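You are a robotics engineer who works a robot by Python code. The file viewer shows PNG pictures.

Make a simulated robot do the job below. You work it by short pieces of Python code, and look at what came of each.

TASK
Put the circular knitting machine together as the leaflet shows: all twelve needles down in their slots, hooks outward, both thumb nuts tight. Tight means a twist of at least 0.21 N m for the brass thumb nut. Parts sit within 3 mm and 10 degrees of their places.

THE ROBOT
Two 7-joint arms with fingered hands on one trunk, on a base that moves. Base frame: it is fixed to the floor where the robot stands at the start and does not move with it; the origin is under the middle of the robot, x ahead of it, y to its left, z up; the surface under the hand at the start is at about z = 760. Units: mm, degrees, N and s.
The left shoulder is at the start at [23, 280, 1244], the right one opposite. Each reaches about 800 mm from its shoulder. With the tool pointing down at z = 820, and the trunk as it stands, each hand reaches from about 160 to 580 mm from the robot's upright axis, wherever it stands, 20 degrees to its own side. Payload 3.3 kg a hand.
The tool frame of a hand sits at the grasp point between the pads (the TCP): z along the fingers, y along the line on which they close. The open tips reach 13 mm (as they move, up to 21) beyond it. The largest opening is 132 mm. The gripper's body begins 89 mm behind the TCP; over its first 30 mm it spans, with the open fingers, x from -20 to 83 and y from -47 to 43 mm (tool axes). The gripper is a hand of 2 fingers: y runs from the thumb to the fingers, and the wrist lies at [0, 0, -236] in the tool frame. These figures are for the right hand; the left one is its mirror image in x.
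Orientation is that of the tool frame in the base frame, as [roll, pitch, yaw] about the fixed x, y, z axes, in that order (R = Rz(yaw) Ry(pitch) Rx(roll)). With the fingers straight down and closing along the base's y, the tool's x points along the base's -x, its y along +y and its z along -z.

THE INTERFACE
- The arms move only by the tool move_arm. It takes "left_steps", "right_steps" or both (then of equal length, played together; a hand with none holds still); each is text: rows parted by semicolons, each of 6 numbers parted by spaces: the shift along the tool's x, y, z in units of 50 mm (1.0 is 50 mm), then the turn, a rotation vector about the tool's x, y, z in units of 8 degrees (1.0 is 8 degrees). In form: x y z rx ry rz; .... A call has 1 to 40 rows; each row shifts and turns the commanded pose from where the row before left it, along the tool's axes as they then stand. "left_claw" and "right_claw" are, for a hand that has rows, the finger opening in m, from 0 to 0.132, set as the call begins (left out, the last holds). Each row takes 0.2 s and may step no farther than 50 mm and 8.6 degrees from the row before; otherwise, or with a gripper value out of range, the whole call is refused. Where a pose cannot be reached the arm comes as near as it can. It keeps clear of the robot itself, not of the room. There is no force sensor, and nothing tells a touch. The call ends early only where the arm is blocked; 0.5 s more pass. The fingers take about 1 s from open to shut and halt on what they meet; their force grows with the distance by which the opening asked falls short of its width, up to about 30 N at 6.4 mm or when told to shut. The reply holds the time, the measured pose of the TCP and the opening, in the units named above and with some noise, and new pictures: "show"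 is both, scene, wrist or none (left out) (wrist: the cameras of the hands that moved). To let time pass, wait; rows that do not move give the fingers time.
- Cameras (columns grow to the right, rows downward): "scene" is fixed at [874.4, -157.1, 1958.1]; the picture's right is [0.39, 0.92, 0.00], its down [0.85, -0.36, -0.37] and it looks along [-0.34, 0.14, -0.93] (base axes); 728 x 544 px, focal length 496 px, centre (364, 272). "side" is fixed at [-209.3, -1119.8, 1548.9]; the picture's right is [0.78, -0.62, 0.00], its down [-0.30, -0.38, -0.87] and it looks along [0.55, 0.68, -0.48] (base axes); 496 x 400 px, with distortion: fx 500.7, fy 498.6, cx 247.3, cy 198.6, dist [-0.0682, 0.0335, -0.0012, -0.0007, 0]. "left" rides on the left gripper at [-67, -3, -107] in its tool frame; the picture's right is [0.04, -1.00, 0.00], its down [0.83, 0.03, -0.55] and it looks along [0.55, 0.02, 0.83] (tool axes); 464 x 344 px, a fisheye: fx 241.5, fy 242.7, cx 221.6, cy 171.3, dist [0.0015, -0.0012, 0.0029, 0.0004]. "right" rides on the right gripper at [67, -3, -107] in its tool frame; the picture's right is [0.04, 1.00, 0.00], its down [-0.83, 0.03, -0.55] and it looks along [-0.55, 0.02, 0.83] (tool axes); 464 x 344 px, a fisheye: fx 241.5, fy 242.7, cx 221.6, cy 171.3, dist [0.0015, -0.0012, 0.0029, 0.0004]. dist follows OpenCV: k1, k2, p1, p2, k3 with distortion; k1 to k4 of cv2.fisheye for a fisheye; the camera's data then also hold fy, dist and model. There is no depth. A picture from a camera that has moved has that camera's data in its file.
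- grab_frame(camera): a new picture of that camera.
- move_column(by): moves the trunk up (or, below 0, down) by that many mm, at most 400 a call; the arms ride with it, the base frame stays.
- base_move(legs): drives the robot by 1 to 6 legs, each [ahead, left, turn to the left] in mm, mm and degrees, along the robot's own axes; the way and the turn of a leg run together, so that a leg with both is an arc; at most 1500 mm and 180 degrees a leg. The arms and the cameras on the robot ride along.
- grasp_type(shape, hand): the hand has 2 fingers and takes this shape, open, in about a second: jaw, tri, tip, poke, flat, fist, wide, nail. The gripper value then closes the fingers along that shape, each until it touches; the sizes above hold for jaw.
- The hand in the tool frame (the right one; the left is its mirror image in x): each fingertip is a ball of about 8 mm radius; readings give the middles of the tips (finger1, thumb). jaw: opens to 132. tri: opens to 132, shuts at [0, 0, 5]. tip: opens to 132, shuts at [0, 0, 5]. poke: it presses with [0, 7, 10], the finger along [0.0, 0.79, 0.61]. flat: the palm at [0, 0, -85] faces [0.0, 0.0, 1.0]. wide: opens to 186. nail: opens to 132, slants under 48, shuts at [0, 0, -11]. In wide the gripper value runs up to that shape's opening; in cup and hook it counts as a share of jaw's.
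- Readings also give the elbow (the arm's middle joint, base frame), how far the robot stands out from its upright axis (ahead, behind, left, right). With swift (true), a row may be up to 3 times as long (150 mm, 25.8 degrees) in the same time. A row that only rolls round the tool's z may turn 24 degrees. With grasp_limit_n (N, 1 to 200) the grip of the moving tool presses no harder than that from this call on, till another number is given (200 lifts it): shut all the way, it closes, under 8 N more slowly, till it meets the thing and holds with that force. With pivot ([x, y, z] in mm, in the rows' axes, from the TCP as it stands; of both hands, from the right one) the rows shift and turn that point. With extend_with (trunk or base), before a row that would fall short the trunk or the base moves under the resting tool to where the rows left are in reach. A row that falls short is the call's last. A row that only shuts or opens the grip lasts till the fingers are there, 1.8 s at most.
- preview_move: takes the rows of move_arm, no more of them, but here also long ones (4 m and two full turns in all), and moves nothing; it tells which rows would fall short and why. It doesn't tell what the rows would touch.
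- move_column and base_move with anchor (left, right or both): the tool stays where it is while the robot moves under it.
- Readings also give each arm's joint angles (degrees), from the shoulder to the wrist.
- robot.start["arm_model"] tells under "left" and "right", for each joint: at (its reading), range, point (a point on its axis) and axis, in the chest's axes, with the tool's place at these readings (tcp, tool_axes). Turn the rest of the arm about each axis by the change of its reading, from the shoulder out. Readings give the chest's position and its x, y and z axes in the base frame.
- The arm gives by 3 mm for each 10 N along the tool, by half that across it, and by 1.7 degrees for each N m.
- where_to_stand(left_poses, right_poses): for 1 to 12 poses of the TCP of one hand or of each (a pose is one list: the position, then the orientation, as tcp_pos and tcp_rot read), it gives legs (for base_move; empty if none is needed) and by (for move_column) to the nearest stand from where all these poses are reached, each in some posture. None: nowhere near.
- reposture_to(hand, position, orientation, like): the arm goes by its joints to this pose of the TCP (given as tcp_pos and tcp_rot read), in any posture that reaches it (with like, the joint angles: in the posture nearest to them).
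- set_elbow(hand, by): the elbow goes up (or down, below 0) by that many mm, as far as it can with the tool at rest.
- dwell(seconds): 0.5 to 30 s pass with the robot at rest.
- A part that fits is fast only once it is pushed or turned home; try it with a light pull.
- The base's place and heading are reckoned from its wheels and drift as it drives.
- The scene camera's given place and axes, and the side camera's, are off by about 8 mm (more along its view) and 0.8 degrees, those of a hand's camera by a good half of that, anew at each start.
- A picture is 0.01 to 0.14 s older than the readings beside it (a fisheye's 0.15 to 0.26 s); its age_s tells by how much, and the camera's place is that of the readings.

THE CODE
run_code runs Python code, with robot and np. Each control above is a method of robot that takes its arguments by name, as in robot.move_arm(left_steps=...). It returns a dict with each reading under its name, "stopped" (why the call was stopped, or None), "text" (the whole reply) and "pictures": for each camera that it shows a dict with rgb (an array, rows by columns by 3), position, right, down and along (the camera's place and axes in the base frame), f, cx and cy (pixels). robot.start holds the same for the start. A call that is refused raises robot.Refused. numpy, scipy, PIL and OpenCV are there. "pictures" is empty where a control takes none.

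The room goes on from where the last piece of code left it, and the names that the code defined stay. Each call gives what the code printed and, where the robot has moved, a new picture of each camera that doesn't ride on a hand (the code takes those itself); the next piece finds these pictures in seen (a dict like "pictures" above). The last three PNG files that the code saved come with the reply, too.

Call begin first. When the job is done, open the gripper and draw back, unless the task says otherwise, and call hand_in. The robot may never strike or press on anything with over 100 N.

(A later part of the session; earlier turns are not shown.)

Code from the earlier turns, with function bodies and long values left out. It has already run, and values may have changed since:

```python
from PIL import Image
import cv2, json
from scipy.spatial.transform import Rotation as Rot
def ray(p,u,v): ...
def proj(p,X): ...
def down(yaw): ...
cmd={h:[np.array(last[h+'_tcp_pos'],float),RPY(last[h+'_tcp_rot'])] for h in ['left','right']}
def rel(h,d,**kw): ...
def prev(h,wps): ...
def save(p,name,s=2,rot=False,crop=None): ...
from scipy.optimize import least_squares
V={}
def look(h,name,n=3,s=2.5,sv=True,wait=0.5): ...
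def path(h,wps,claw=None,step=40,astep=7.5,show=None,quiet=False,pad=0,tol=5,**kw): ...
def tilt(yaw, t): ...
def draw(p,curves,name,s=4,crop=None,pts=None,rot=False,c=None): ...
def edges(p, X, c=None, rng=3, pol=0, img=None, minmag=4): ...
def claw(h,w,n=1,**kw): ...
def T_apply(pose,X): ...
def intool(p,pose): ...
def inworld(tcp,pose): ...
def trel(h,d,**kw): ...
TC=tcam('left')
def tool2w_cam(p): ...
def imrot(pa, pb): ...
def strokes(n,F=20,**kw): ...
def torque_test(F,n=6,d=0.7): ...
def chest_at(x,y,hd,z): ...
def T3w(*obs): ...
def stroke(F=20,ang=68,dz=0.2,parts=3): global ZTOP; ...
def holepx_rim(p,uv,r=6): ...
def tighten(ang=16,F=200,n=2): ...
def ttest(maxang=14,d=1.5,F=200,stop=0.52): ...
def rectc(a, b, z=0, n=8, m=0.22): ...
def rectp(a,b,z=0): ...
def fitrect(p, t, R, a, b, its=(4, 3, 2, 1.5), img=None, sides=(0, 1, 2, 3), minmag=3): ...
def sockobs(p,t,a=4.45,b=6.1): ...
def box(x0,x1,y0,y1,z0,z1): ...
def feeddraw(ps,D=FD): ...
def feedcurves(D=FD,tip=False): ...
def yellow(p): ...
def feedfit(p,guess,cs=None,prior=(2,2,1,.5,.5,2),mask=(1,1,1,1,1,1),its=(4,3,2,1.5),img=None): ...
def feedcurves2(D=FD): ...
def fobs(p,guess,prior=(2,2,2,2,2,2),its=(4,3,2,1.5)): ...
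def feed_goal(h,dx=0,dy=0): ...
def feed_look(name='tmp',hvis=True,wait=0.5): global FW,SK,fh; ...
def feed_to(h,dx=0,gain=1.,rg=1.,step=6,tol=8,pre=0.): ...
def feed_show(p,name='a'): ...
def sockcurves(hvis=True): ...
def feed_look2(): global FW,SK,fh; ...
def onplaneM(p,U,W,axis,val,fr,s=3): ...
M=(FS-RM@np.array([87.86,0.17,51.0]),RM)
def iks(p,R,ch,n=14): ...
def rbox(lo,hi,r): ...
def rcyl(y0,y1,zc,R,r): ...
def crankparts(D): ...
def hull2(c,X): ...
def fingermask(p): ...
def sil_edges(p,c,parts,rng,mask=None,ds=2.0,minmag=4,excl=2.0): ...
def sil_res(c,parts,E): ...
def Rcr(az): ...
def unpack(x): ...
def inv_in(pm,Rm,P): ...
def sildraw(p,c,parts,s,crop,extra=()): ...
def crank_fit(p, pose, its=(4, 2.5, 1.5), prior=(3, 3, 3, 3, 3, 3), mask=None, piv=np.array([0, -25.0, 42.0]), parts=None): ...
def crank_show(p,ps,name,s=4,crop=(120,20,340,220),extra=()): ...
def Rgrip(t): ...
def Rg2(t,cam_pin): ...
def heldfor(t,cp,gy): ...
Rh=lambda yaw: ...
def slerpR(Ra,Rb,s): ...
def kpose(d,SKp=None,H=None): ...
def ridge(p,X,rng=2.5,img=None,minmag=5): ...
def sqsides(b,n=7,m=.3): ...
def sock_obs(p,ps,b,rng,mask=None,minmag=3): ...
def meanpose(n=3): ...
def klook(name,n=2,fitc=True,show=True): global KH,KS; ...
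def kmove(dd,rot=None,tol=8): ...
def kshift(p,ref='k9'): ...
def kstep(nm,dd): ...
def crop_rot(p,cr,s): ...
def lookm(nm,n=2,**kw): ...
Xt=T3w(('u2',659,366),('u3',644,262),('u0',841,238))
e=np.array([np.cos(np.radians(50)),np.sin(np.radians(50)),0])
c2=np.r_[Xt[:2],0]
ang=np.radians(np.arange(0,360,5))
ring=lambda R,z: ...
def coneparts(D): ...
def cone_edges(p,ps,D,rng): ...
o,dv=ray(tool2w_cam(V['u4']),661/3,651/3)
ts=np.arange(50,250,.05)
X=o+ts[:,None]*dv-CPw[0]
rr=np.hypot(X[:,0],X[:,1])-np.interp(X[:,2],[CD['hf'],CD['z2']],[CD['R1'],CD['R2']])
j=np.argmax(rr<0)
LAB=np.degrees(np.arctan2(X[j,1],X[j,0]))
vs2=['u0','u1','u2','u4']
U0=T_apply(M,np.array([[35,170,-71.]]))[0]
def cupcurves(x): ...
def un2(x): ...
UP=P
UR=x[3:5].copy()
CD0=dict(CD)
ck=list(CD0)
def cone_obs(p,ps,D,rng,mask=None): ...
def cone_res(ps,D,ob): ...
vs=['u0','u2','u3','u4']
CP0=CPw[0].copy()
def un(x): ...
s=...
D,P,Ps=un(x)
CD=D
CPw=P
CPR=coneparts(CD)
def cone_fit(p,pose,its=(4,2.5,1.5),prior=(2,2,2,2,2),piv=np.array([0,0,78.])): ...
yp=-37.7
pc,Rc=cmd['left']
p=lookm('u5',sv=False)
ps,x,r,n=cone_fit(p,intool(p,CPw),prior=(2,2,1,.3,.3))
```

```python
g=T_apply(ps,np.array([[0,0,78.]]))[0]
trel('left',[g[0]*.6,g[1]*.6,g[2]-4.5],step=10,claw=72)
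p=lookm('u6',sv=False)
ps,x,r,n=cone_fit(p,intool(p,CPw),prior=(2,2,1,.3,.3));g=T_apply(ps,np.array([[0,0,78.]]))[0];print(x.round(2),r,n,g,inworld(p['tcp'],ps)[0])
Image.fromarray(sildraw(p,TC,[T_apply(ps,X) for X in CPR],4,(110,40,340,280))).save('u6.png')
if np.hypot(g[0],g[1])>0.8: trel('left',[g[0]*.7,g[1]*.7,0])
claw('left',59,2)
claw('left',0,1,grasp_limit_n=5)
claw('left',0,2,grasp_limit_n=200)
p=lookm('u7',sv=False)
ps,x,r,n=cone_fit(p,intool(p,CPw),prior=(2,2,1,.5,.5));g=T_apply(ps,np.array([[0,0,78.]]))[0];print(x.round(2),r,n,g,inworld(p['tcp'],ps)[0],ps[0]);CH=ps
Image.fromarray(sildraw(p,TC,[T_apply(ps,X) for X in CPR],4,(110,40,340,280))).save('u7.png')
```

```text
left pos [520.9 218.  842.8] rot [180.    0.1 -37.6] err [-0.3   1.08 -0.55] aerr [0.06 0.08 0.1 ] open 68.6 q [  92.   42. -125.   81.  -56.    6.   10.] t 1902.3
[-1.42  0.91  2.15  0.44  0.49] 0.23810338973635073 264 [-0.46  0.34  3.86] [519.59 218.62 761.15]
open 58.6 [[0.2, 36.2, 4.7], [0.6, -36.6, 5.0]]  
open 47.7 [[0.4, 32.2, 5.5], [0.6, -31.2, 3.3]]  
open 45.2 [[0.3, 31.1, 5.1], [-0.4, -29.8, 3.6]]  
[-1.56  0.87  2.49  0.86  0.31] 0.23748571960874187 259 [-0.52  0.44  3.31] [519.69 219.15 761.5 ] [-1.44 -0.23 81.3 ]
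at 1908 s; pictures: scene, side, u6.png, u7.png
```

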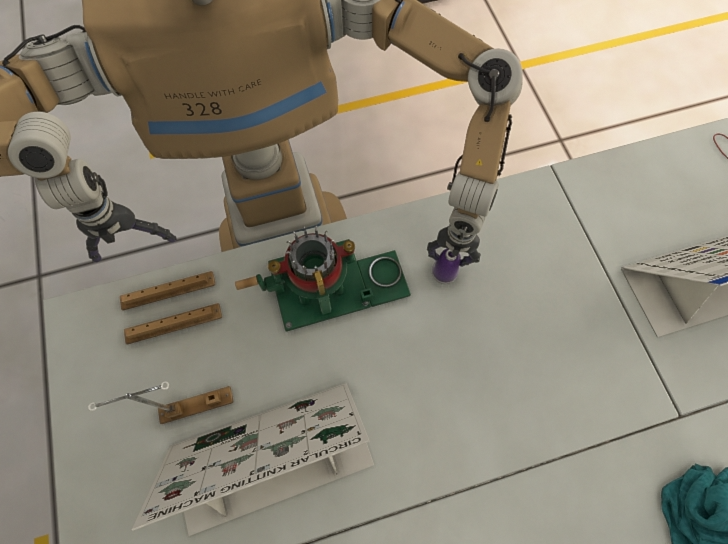

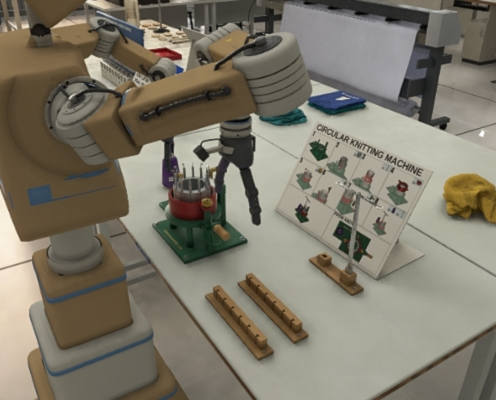

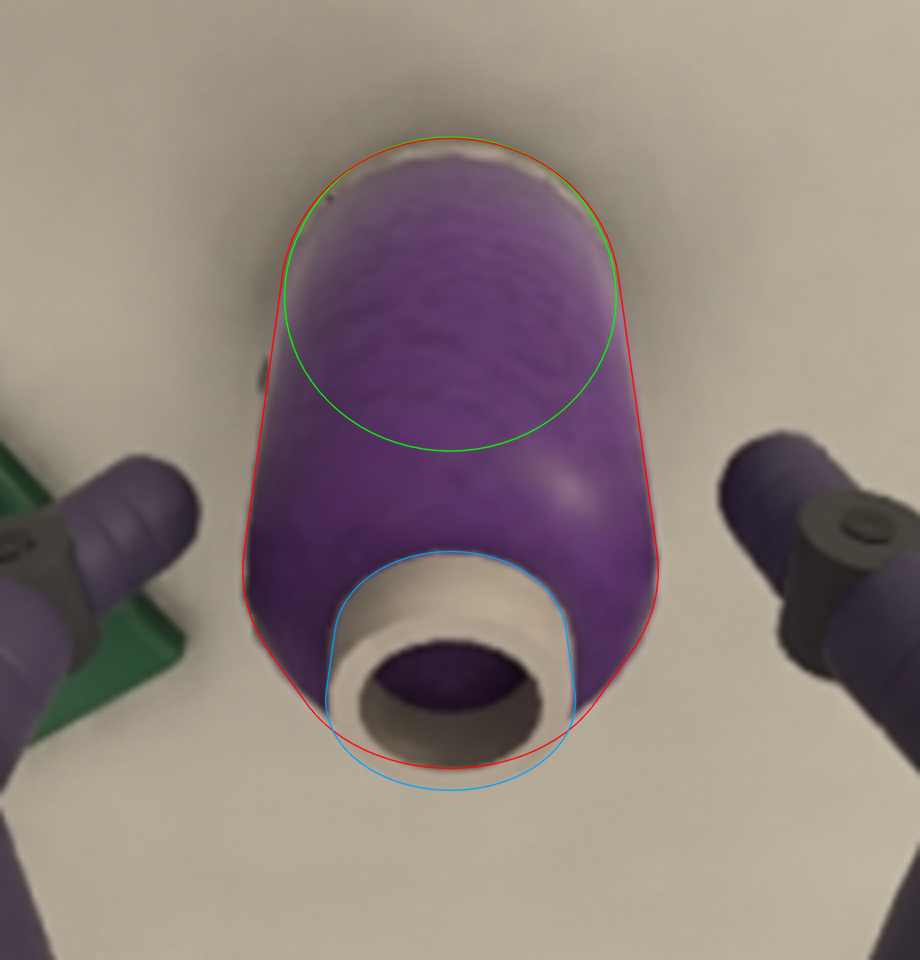

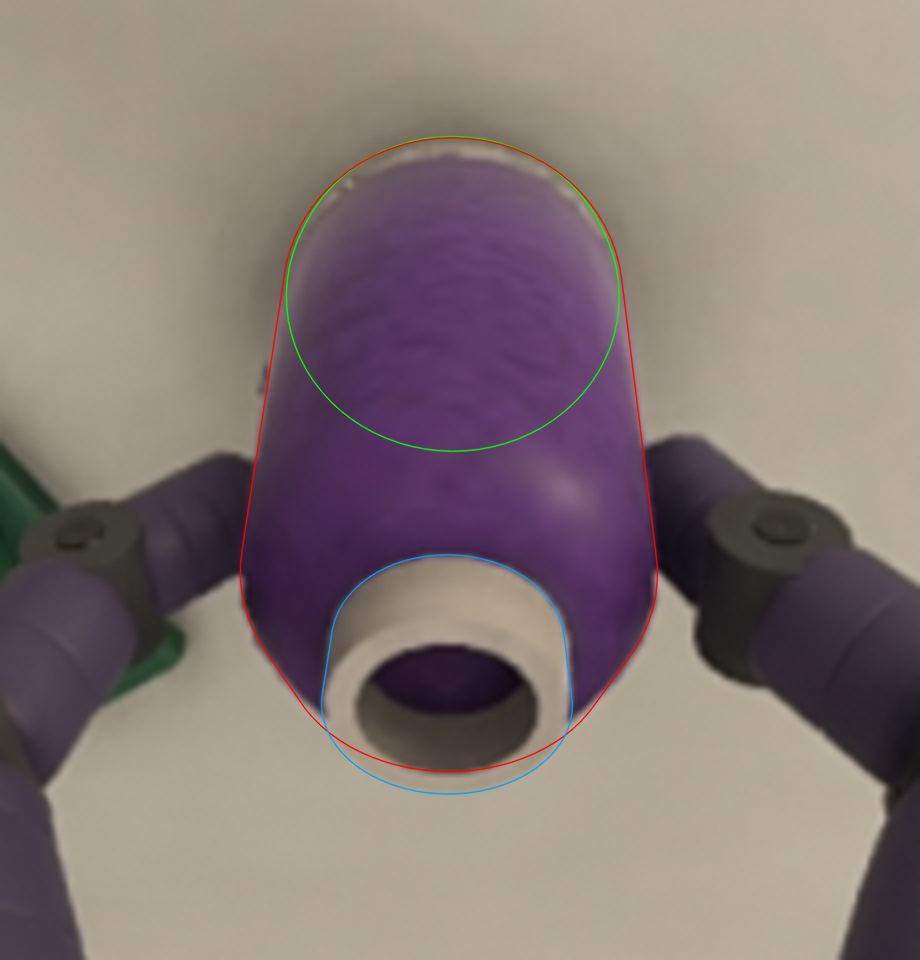

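```python
pc,Rc=cmd['left'];z0=pc[2]
path('left',[(pc+[0,0,12],Rc)],step=4,quiet=True)
p=look('left','u8',n=1,sv=False,wait=0);ps,x,r,n=cone_fit(p,CH,prior=(1,1,1,3,3));print(x.round(2),r)
assert np.abs(x).max()<3
path('left',[(pc+[0,0,45],Rc),(np.r_[(pc[:2]+UP[0][:2])/2,z0+45],down(-67)),(np.r_[UP[0][:2],z0+40],down(-96.45))],step=15,astep=5)
def ulook(nm):
    global CH
    p=lookm(nm,sv=False)
    CH,x,r,n=cone_fit(p,CH,its=(2.5,1.5),prior=(1,1,1,2,2))
    m=np.zeros((344,464),np.uint8)
    for X in CPR: cv2.fillPoly(m,[np.round(hull2(TC,T_apply(CH,X))).astype(np.int32)],1)
    m=cv2.dilate(m,np.ones((7,7),np.uint8))>0;m|=fingermask(p)
    S0=intool(p,UP);y=np.zeros(3);g=cv2.GaussianBlur(p['rgb'][...,0].astype(float),(0,0),1.);U=ring(UR.mean(),0)
    for rg in (3,2):
        O=[(U[i],q,n_) for i,q,n_ in ridge(p,T_apply((S0[0]+y,S0[1]),U),rg,g,2) if not m[int(round(q[1])),int(round(q[0]))]]
        if len(O)<5: break
        O=[np.array(a) for a in zip(*O)]
        y=least_squares(lambda y:np.r_[((proj(TC,T_apply((S0[0]+y,S0[1]),O[0]))-O[1])*O[2]).sum(1),y/[1,1,.4]*.6],y,loss='soft_l1',f_scale=.3).x
    S=(S0[0]+y,S0[1]);d=S[1].T@(CH[0]-S[0]);ax=S[1].T@CH[1][:,2]
    print(nm,'foot-cup',d.round(2),'lean',np.degrees(ax[:2]).round(1),'shift',x.round(2),'corr',y.round(2),len(O[0]) if len(O)==3 else 0,'lag',(p['tcp'][0]-cmd['left'][0]).round(1))
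    Image.fromarray(sildraw(p,TC,[T_apply(CH,X) for X in CPR[:1]],5,(130,40,320,240),extra=[(T_apply(S,np.vstack([ring(R_,0),ring(R_,0)[:1]])),(255,255,0)) for R_ in UR])).save(nm+'.png')
    return d
d=ulook('u9');save(V['u9'],'u9f',2.5)
```

```text
[-0.07  0.05 -0.02  0.1   0.08] 0.24915815581212314
left pos [467.6  76.1 882.4] rot [179.7   0.  -96.4] err [ 0.31  1.87 -0.95] aerr [0.03 0.3  0.05] open 45.4 q [  99.   28. -122.  101.  -61.    2.  -18.] t 1913.7
u9 foot-cup [-0.19  4.84 19.86] lean [-0.2 -1.1] shift [-0.37  0.17  0.05  0.17  0.44] corr [ 0.36 -0.24 -0.01] 13 lag [ 0.2  2.  -1.2]
at 1915 s; pictures: scene, side, u9.png, u9f.png
```

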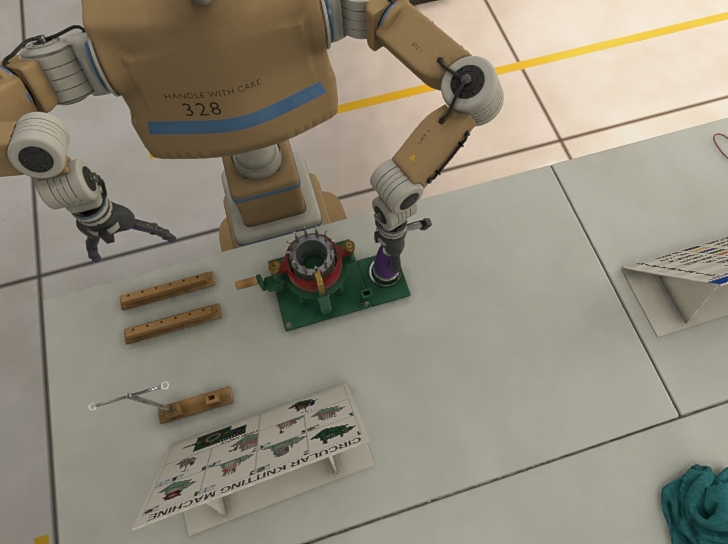

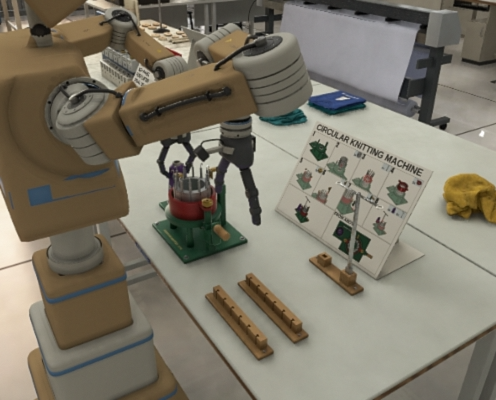

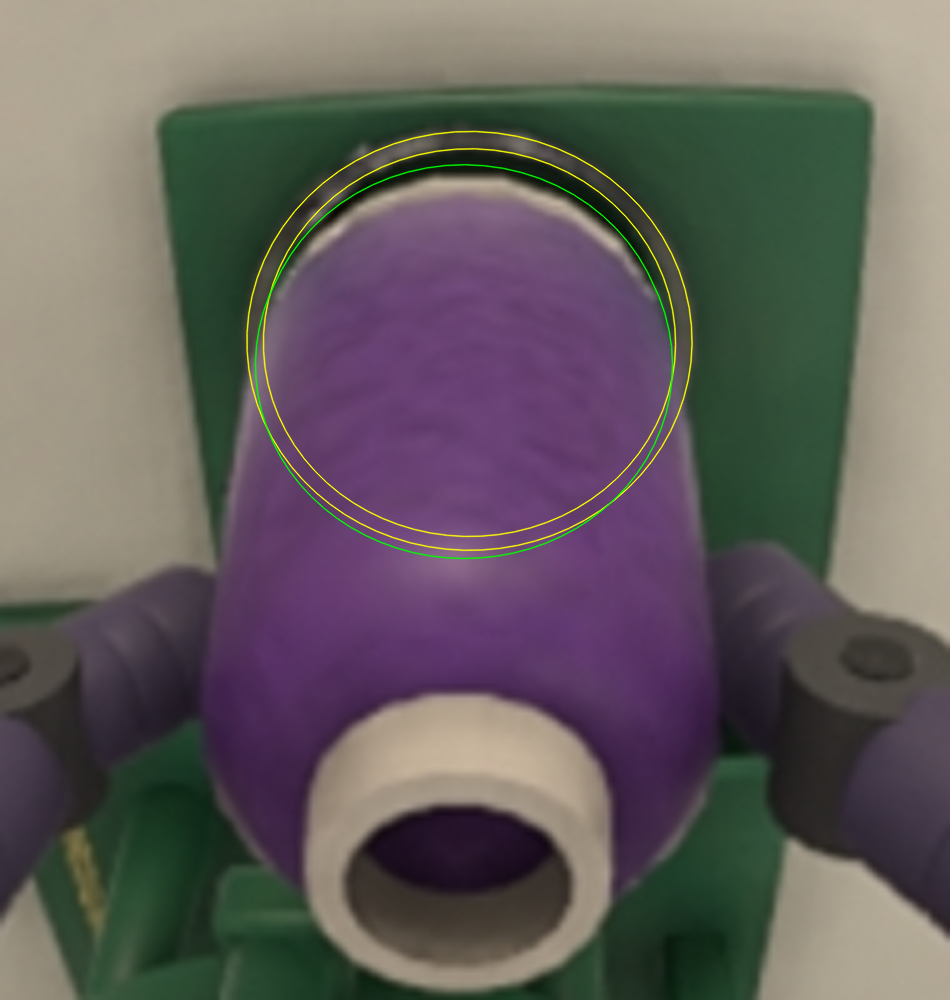

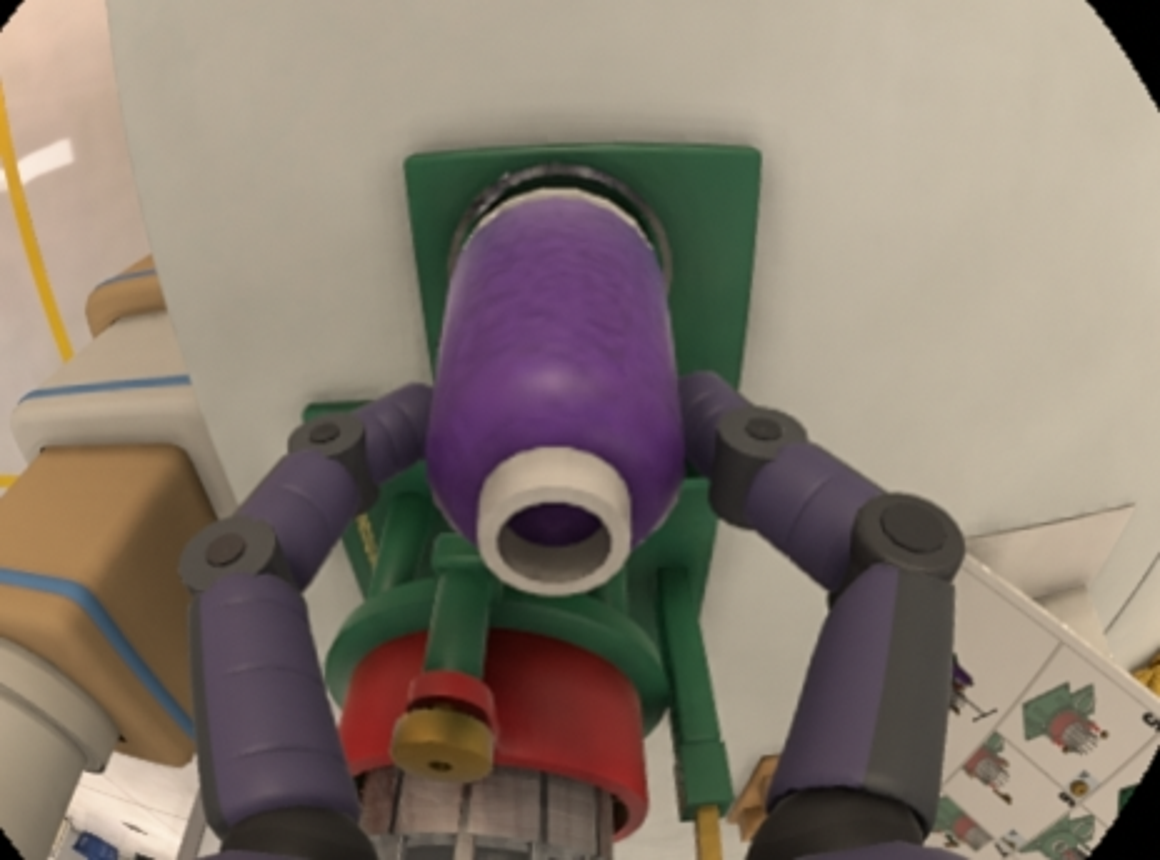

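```python
rel('left',[0.3,-2.8,-13],step=6)
d=ulook('u10')
pm,Rm=V['u10']['tcp'];print('kin foot-cup',pm+Rm@np.array([-0.6,0.3,83.3])-UP[0])
```

```text
left pos [468.1  72.3 869.9] rot [179.6   0.  -96.4] err [ 0.51  0.87 -0.45] aerr [0.04 0.4  0.05] open 45.4 q [  96.   26. -122.  100.  -60.    1.  -18.] t 1916.1
u10 foot-cup [-0.05  1.86  7.77] lean [-0.2 -1.3] shift [-0.11  0.1   0.05  0.12  0.13] corr [ 0.73 -0.83 -0.13] 20 lag [ 0.5  1.  -0.2]
kin foot-cup [ 0.15 -1.16  5.78]
at 1918 s; pictures: scene, side, u10.png
```

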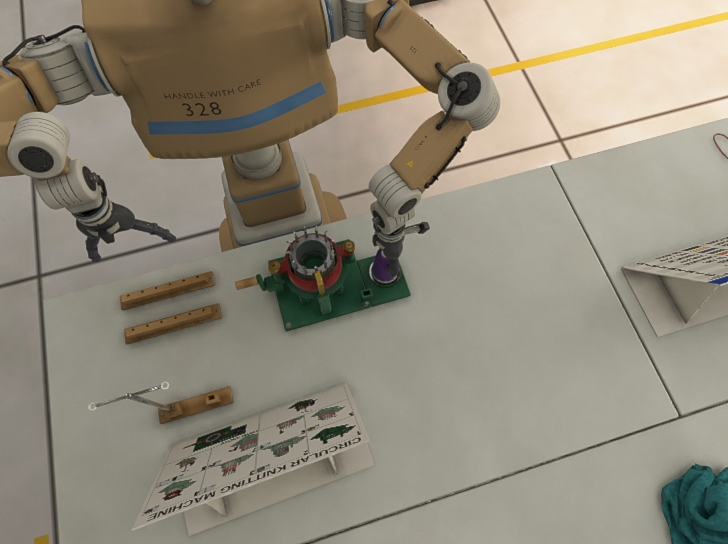

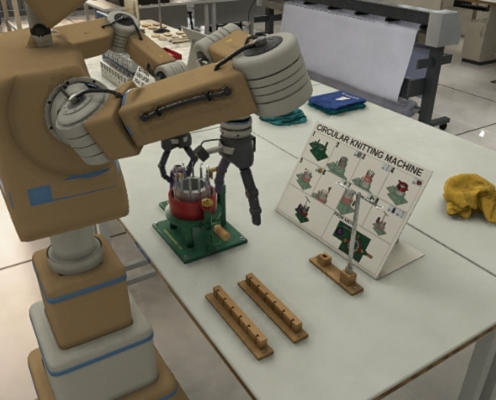

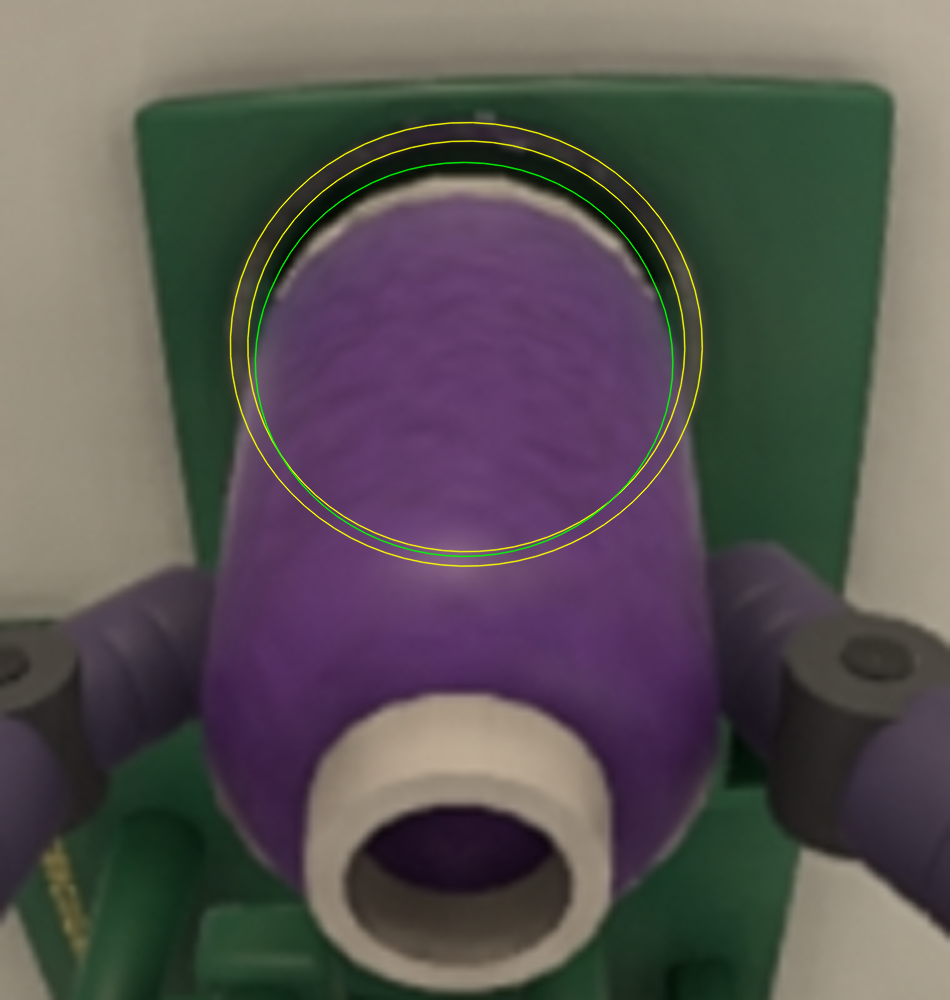

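```python
rel('left',[0.1,0.4,-10],step=4)
d=ulook('u11')
rel('left',[0,0,-6],step=3)
d=ulook('u12')
rel('left',[0,0,-4],step=2)
d=ulook('u13');print(imrot(V['u12'],V['u13'])[0].round(2))
```

```text
left pos [469.   74.5 859.8] rot [179.7   0.  -96.4] err [ 1.31  2.67 -0.55] aerr [0.03 0.3  0.05] open 45.4 q [  95.   26. -123.   98.  -59.    0.  -19.] t 1918.6
u11 foot-cup [ 0.15  1.31 -2.53] lean [-0.1 -0.9] shift [ 0.22 -0.07 -0.06 -0.26 -0.26] corr [-0.95 -1.04 -0.16] 16 lag [ 1.1  2.4 -0.4]
left pos [468.7  73.4 854.8] rot [179.7   0.  -96.4] err [1.01 1.57 0.45] aerr [0.03 0.3  0.05] open 45.4 q [  94.   26. -123.   98.  -58.   -0.  -19.] t 1920.8
u12 foot-cup [ 0.62  1.02 -7.58] lean [-0.1 -1.2] shift [-0.13  0.11 -0.01  0.18  0.26] corr [-0.93 -0.37 -0.14] 18 lag [0.8 1.5 0.5]
left pos [468.2  74.  853.2] rot [179.6  -0.1 -96.4] err [0.51 2.17 2.85] aerr [-0.05  0.41  0.05] open 45.5 q [  94.   26. -123.   97.  -58.   -0.  -20.] t 1923.1
u13 foot-cup [ 0.32  1.13 -8.61] lean [ 0.1 -1.4] shift [-0.03 -0.03  0.52  0.    0.27] corr [-1.59  0.1   0.01] 18 lag [0.5 2.2 2.8]
[ 0.3   0.15  0.63  0.09 -0.09  0.03]
at 1925 s; pictures: scene, side, u11.png, u12.png, u13.png
```

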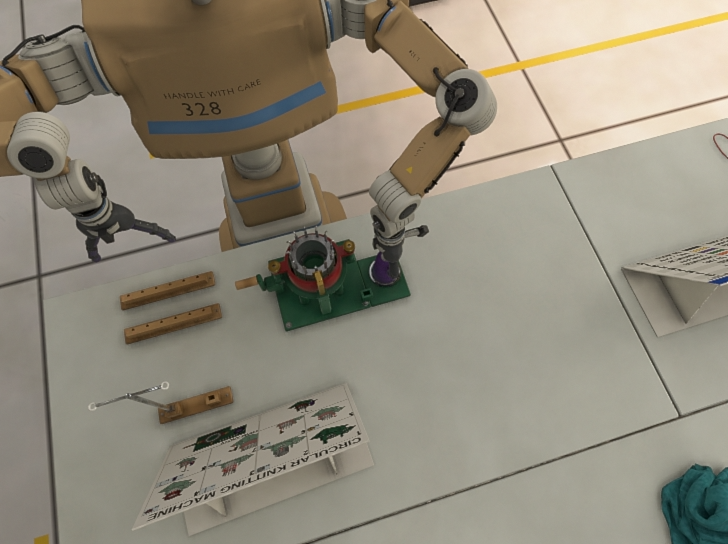

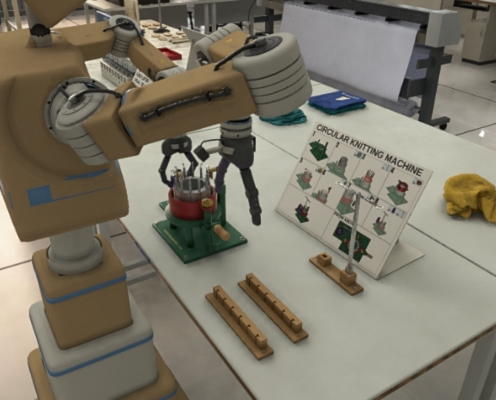

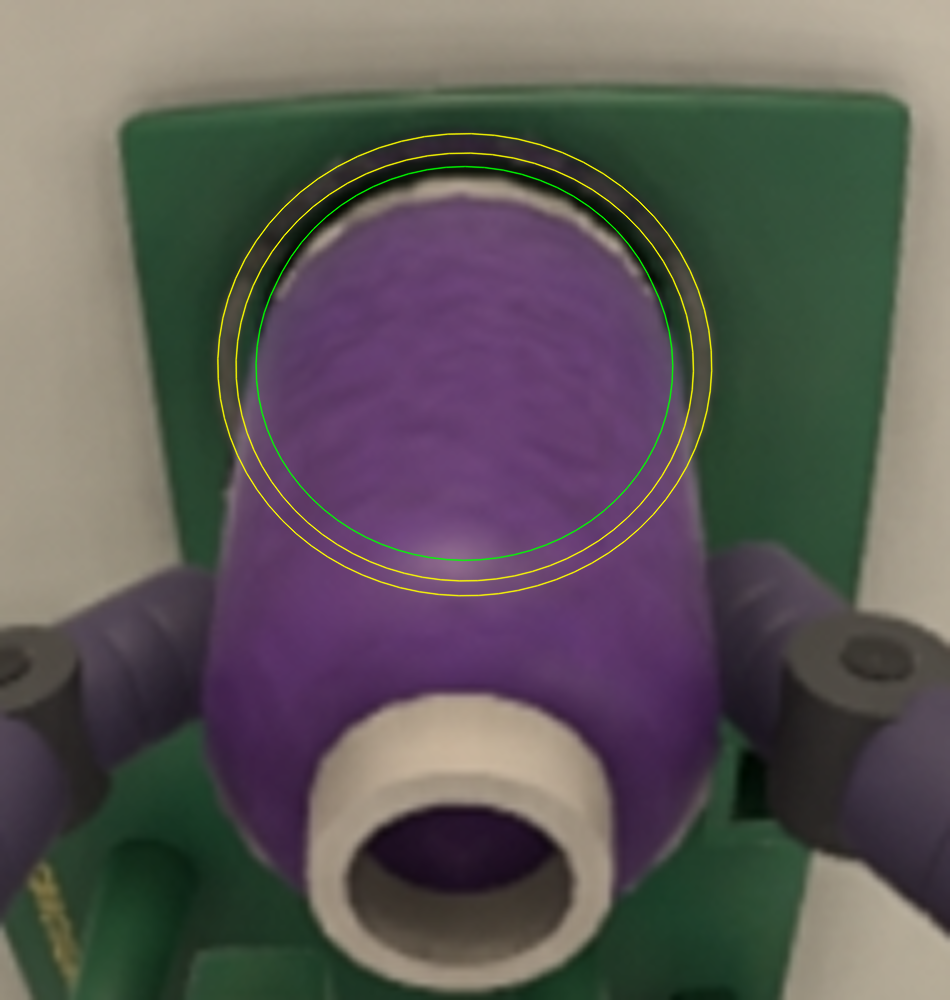

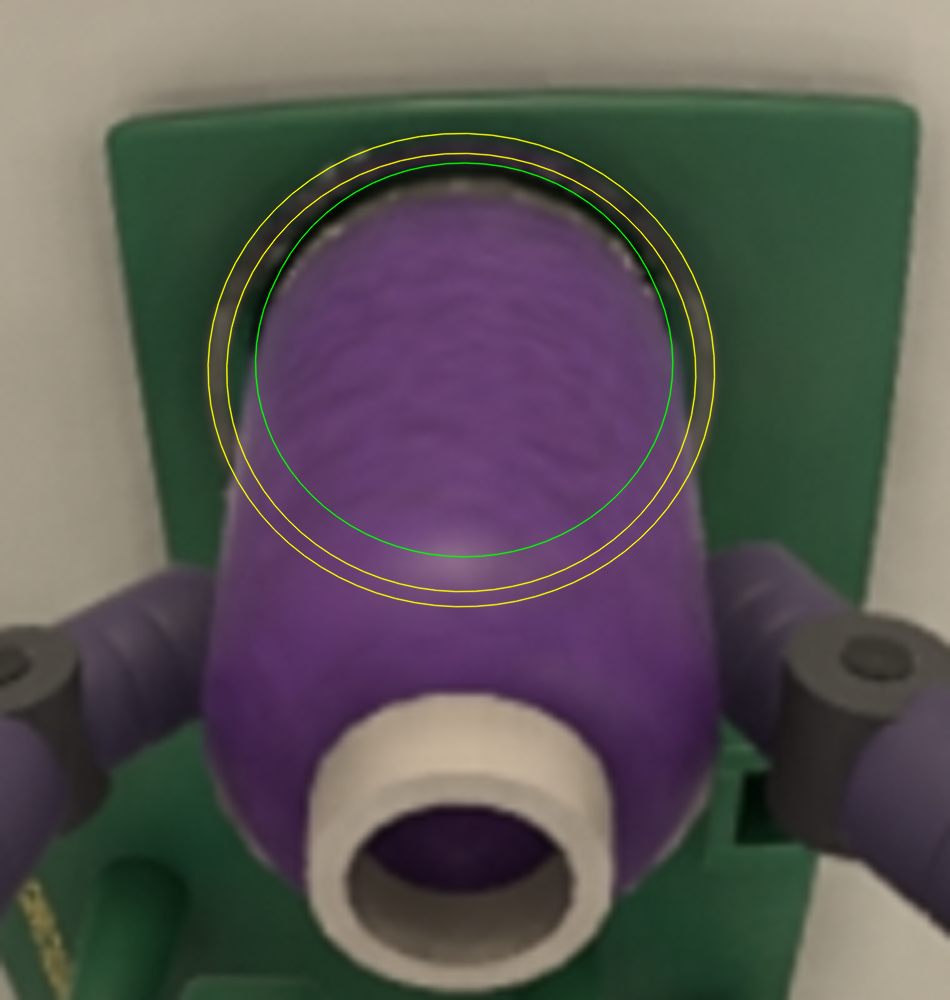

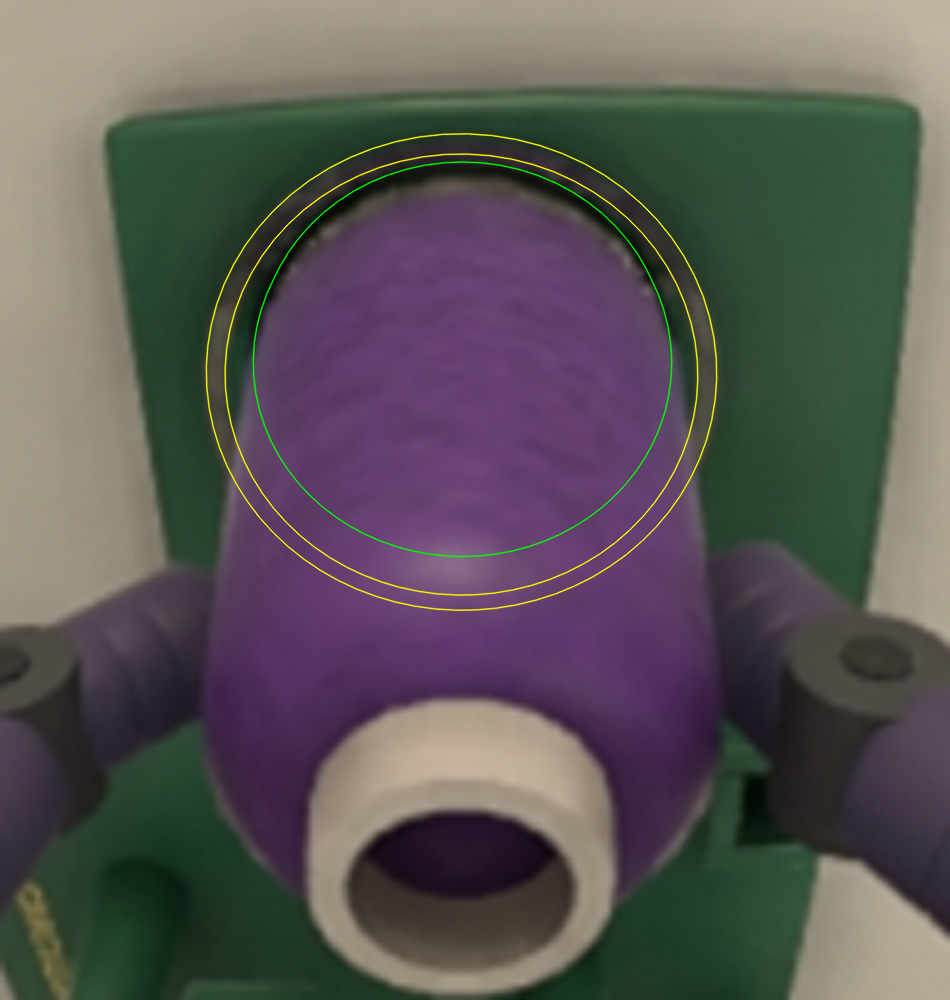

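```python
rel('left',[0,0,2.2],quiet=True)
claw('left',76,3)
p=lookm('u14',sv=False)
pc,Rc=cmd['left']
path('left',[(pc+[0,0,70],Rc)],step=15)
p=lookm('u15',sv=False)
path('left',[(pc+[-12,18,90],down(-150))],step=15)
p=lookm('u16',s=3)
path('left',[(pc+[-12,18,90],down(-90)),(pc+[0,18,90],down(-30))],step=15)
p=lookm('u17',s=3)
```

```text
open 75.1 [[-0.3, 45.9, 5.8], [-0.5, -47.3, 4.2]]  
left pos [468.   73.5 922.9] rot [179.7  -0.2 -96.4] err [0.31 1.67 0.35] aerr [-0.17  0.32  0.05] open 75.1 q [ 103.   29. -119.  105.  -65.    5.  -16.] t 1929.5
left pos [457.7  89.9 941.7] rot [ 179.9   -0.4 -150.1] err [ 2.01  0.07 -0.85] aerr [-0.11  0.4  -0.1 ] open 75.1 q [ 111.   31. -124.  111.  -62.    8.  -67.] t 1933.1
left pos [467.9  91.4 942.7] rot [179.9   0.2 -29.8] err [0.21 1.57 0.15] aerr [0.01 0.22 0.2 ] open 75.1 q [ 103.   34. -113.  106.  -72.    5.   48.] t 1938.2
at 1940 s; pictures: scene, side, u16.png, u17.png
```

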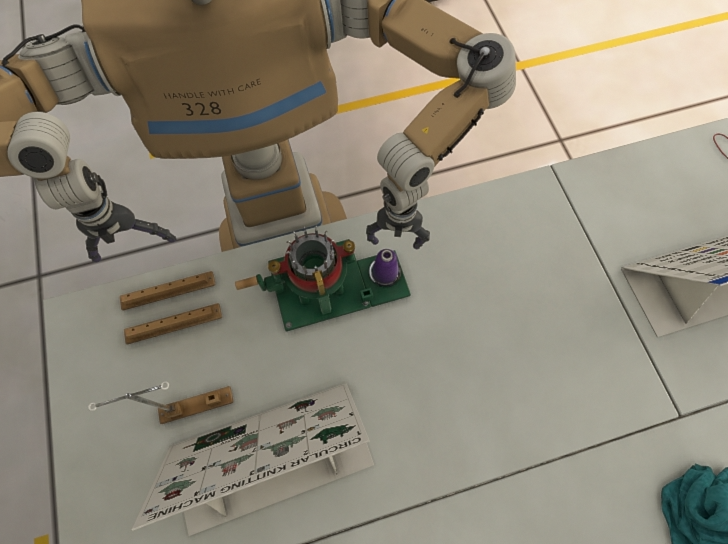

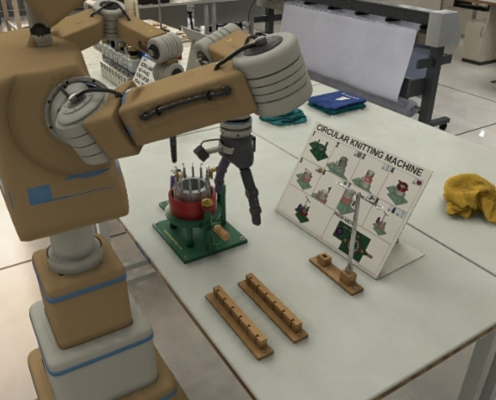

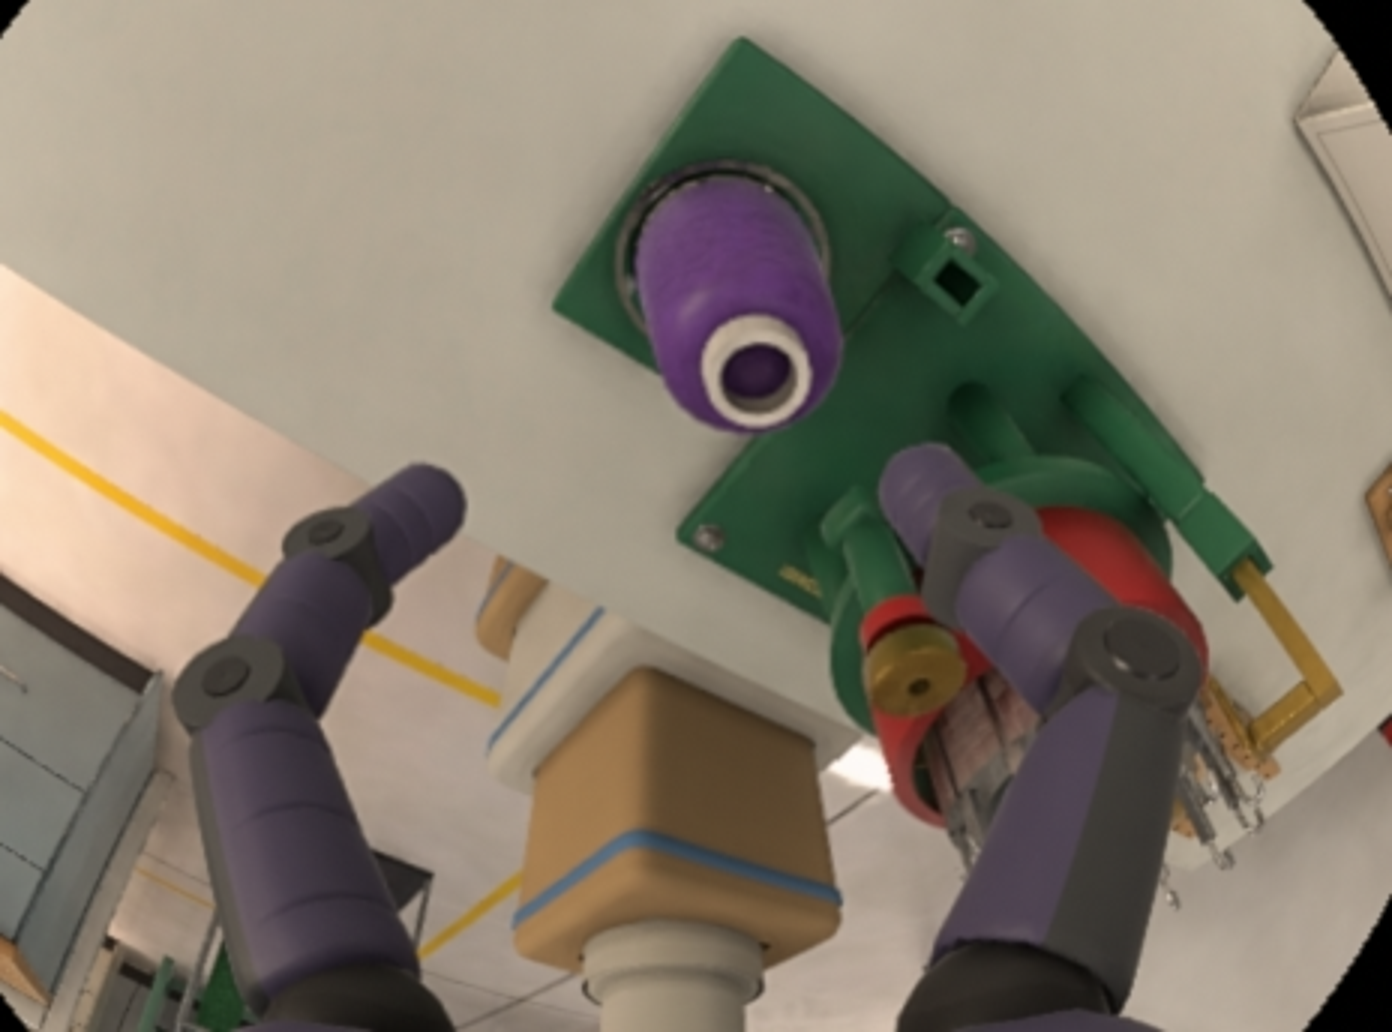

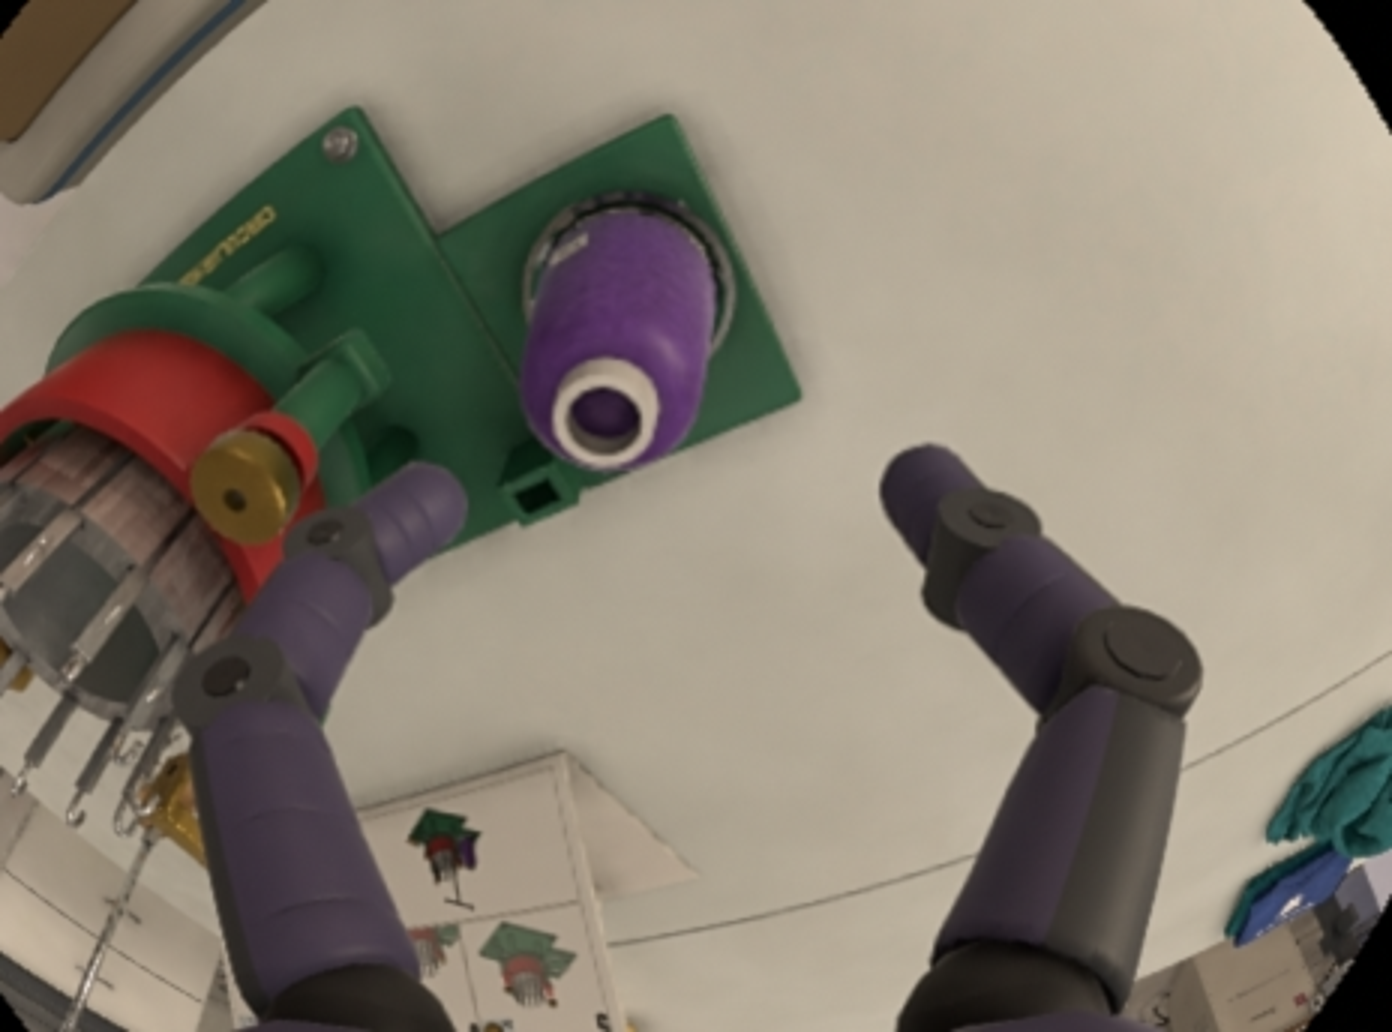

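```python
Rt_=tilt(-96.45,-15);pt=np.r_[UP[0][:2],1120.]-Rt_@TC['position'];print(pt)
r=prev('left',[(np.array([470,70,1000.]),down(-60)),(pt,Rt_)])
if 'every row' in r['text']:
    path('left',[(np.array([470,70,1000.]),down(-60)),(pt,Rt_)],step=25)
    p=lookm('u18',n=2,sv=False)
vs=['u15','u16','u17','u18']
def un(x):
    Pc=(np.r_[UP[0][:2]+x[:2],769.5+x[2]],np.eye(3));Pu=(UP[0]+x[3:6],np.eye(3));out=[]
    for i,k in enumerate(vs):
        e=x[6+6*i:12+6*i];pm,Rm=V[k]['tcp'];pm=pm+e[:3];Rm=Rot.from_rotvec(np.radians(e[3:])).as_matrix()@Rm;out.append((inv_in(pm,Rm,Pc),inv_in(pm,Rm,Pu)))
    return out
x=np.zeros(6+6*len(vs));U=ring(UR.mean(),0)
for rg in (3,2,1.5):
    Ps=un(x);Os=[]
    for k,(pc_,pu_) in zip(vs,Ps):
        p=V[k];m=np.zeros((344,464),np.uint8)
        for X in CPR: cv2.fillPoly(m,[np.round(hull2(TC,T_apply(pc_,X))).astype(np.int32)],1)
        g=cv2.GaussianBlur(p['rgb'][...,0].astype(float),(0,0),.8)
        O=[(U[i],q,n_) for i,q,n_ in ridge(p,T_apply(pu_,U),min(rg,2),g,2) if not m[int(round(q[1])),int(round(q[0]))]]
        Os.append((cone_obs(p,pc_,CD,rg),[np.array(a) for a in zip(*O)]))
    def f(x):
        return np.concatenate([np.r_[cone_res(a,CD,ob)*.6,((proj(TC,T_apply(b,O[0]))-O[1])*O[2]).sum(1)] for (a,b),(ob,O) in zip(un(x),Os)]+[x[2:6]/[2,.7,.7,.5]*.6,x[6:]/np.tile([.6,.6,.6,.15,.15,.15],len(vs))*1.0])
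    s=least_squares(f,x,loss='soft_l1',f_scale=.3);x=s.x
print('cone - cup',(x[:2]-x[3:5]).round(2),x[:6].round(2),[len(O[0]) for ob,O in Os],x[6:].reshape(-1,6).round(2))
u,v=proj(TC,Ps[3][1][0])[0].astype(int);cr=(u-45,max(v-45,0),u+45,v+45)
Image.fromarray(np.hstack([draw(V['u18'],[],None,s=9,crop=cr,c=TC),sildraw(V['u18'],TC,[T_apply(Ps[3][0],X) for X in CPR],9,cr,extra=[(T_apply(Ps[3][1],U),(255,255,0))])])).save('o.png');save(V['u18'],'u18',3)
```

```text
[ 460.63   34.77 1001.91]
every row is in reach
left fingertips at the last pose, as now bent (base frame): [[416.0, 43.0, 997.0], [508.0, 32.0, 998.0]]
left pos [ 461.7   36.1 1002.2] rot [180.   14.9 -96.5] err [1.07 1.33 0.29] aerr [-0.1   0.01 -0.05] open 75.1 q [ 119.    6. -122.  101.  -73.   22.   -3.] t 1942.2
cone - cup [ 0.39 -0.74] [ 0.23 -0.91  3.03 -0.16 -0.17  1.25] [40, 44, 43, 52] [[ 0.02 -0.32 -0.43  0.01 -0.02 -0.  ]
 [-2.05  0.69  0.25  0.   -0.04 -0.  ]
 [ 0.6   0.44 -0.43  0.02  0.    0.  ]
 [ 0.03 -0.24  0.03 -0.03  0.01 -0.  ]]
at 1944 s; pictures: scene, side, o.png, u18.png
```

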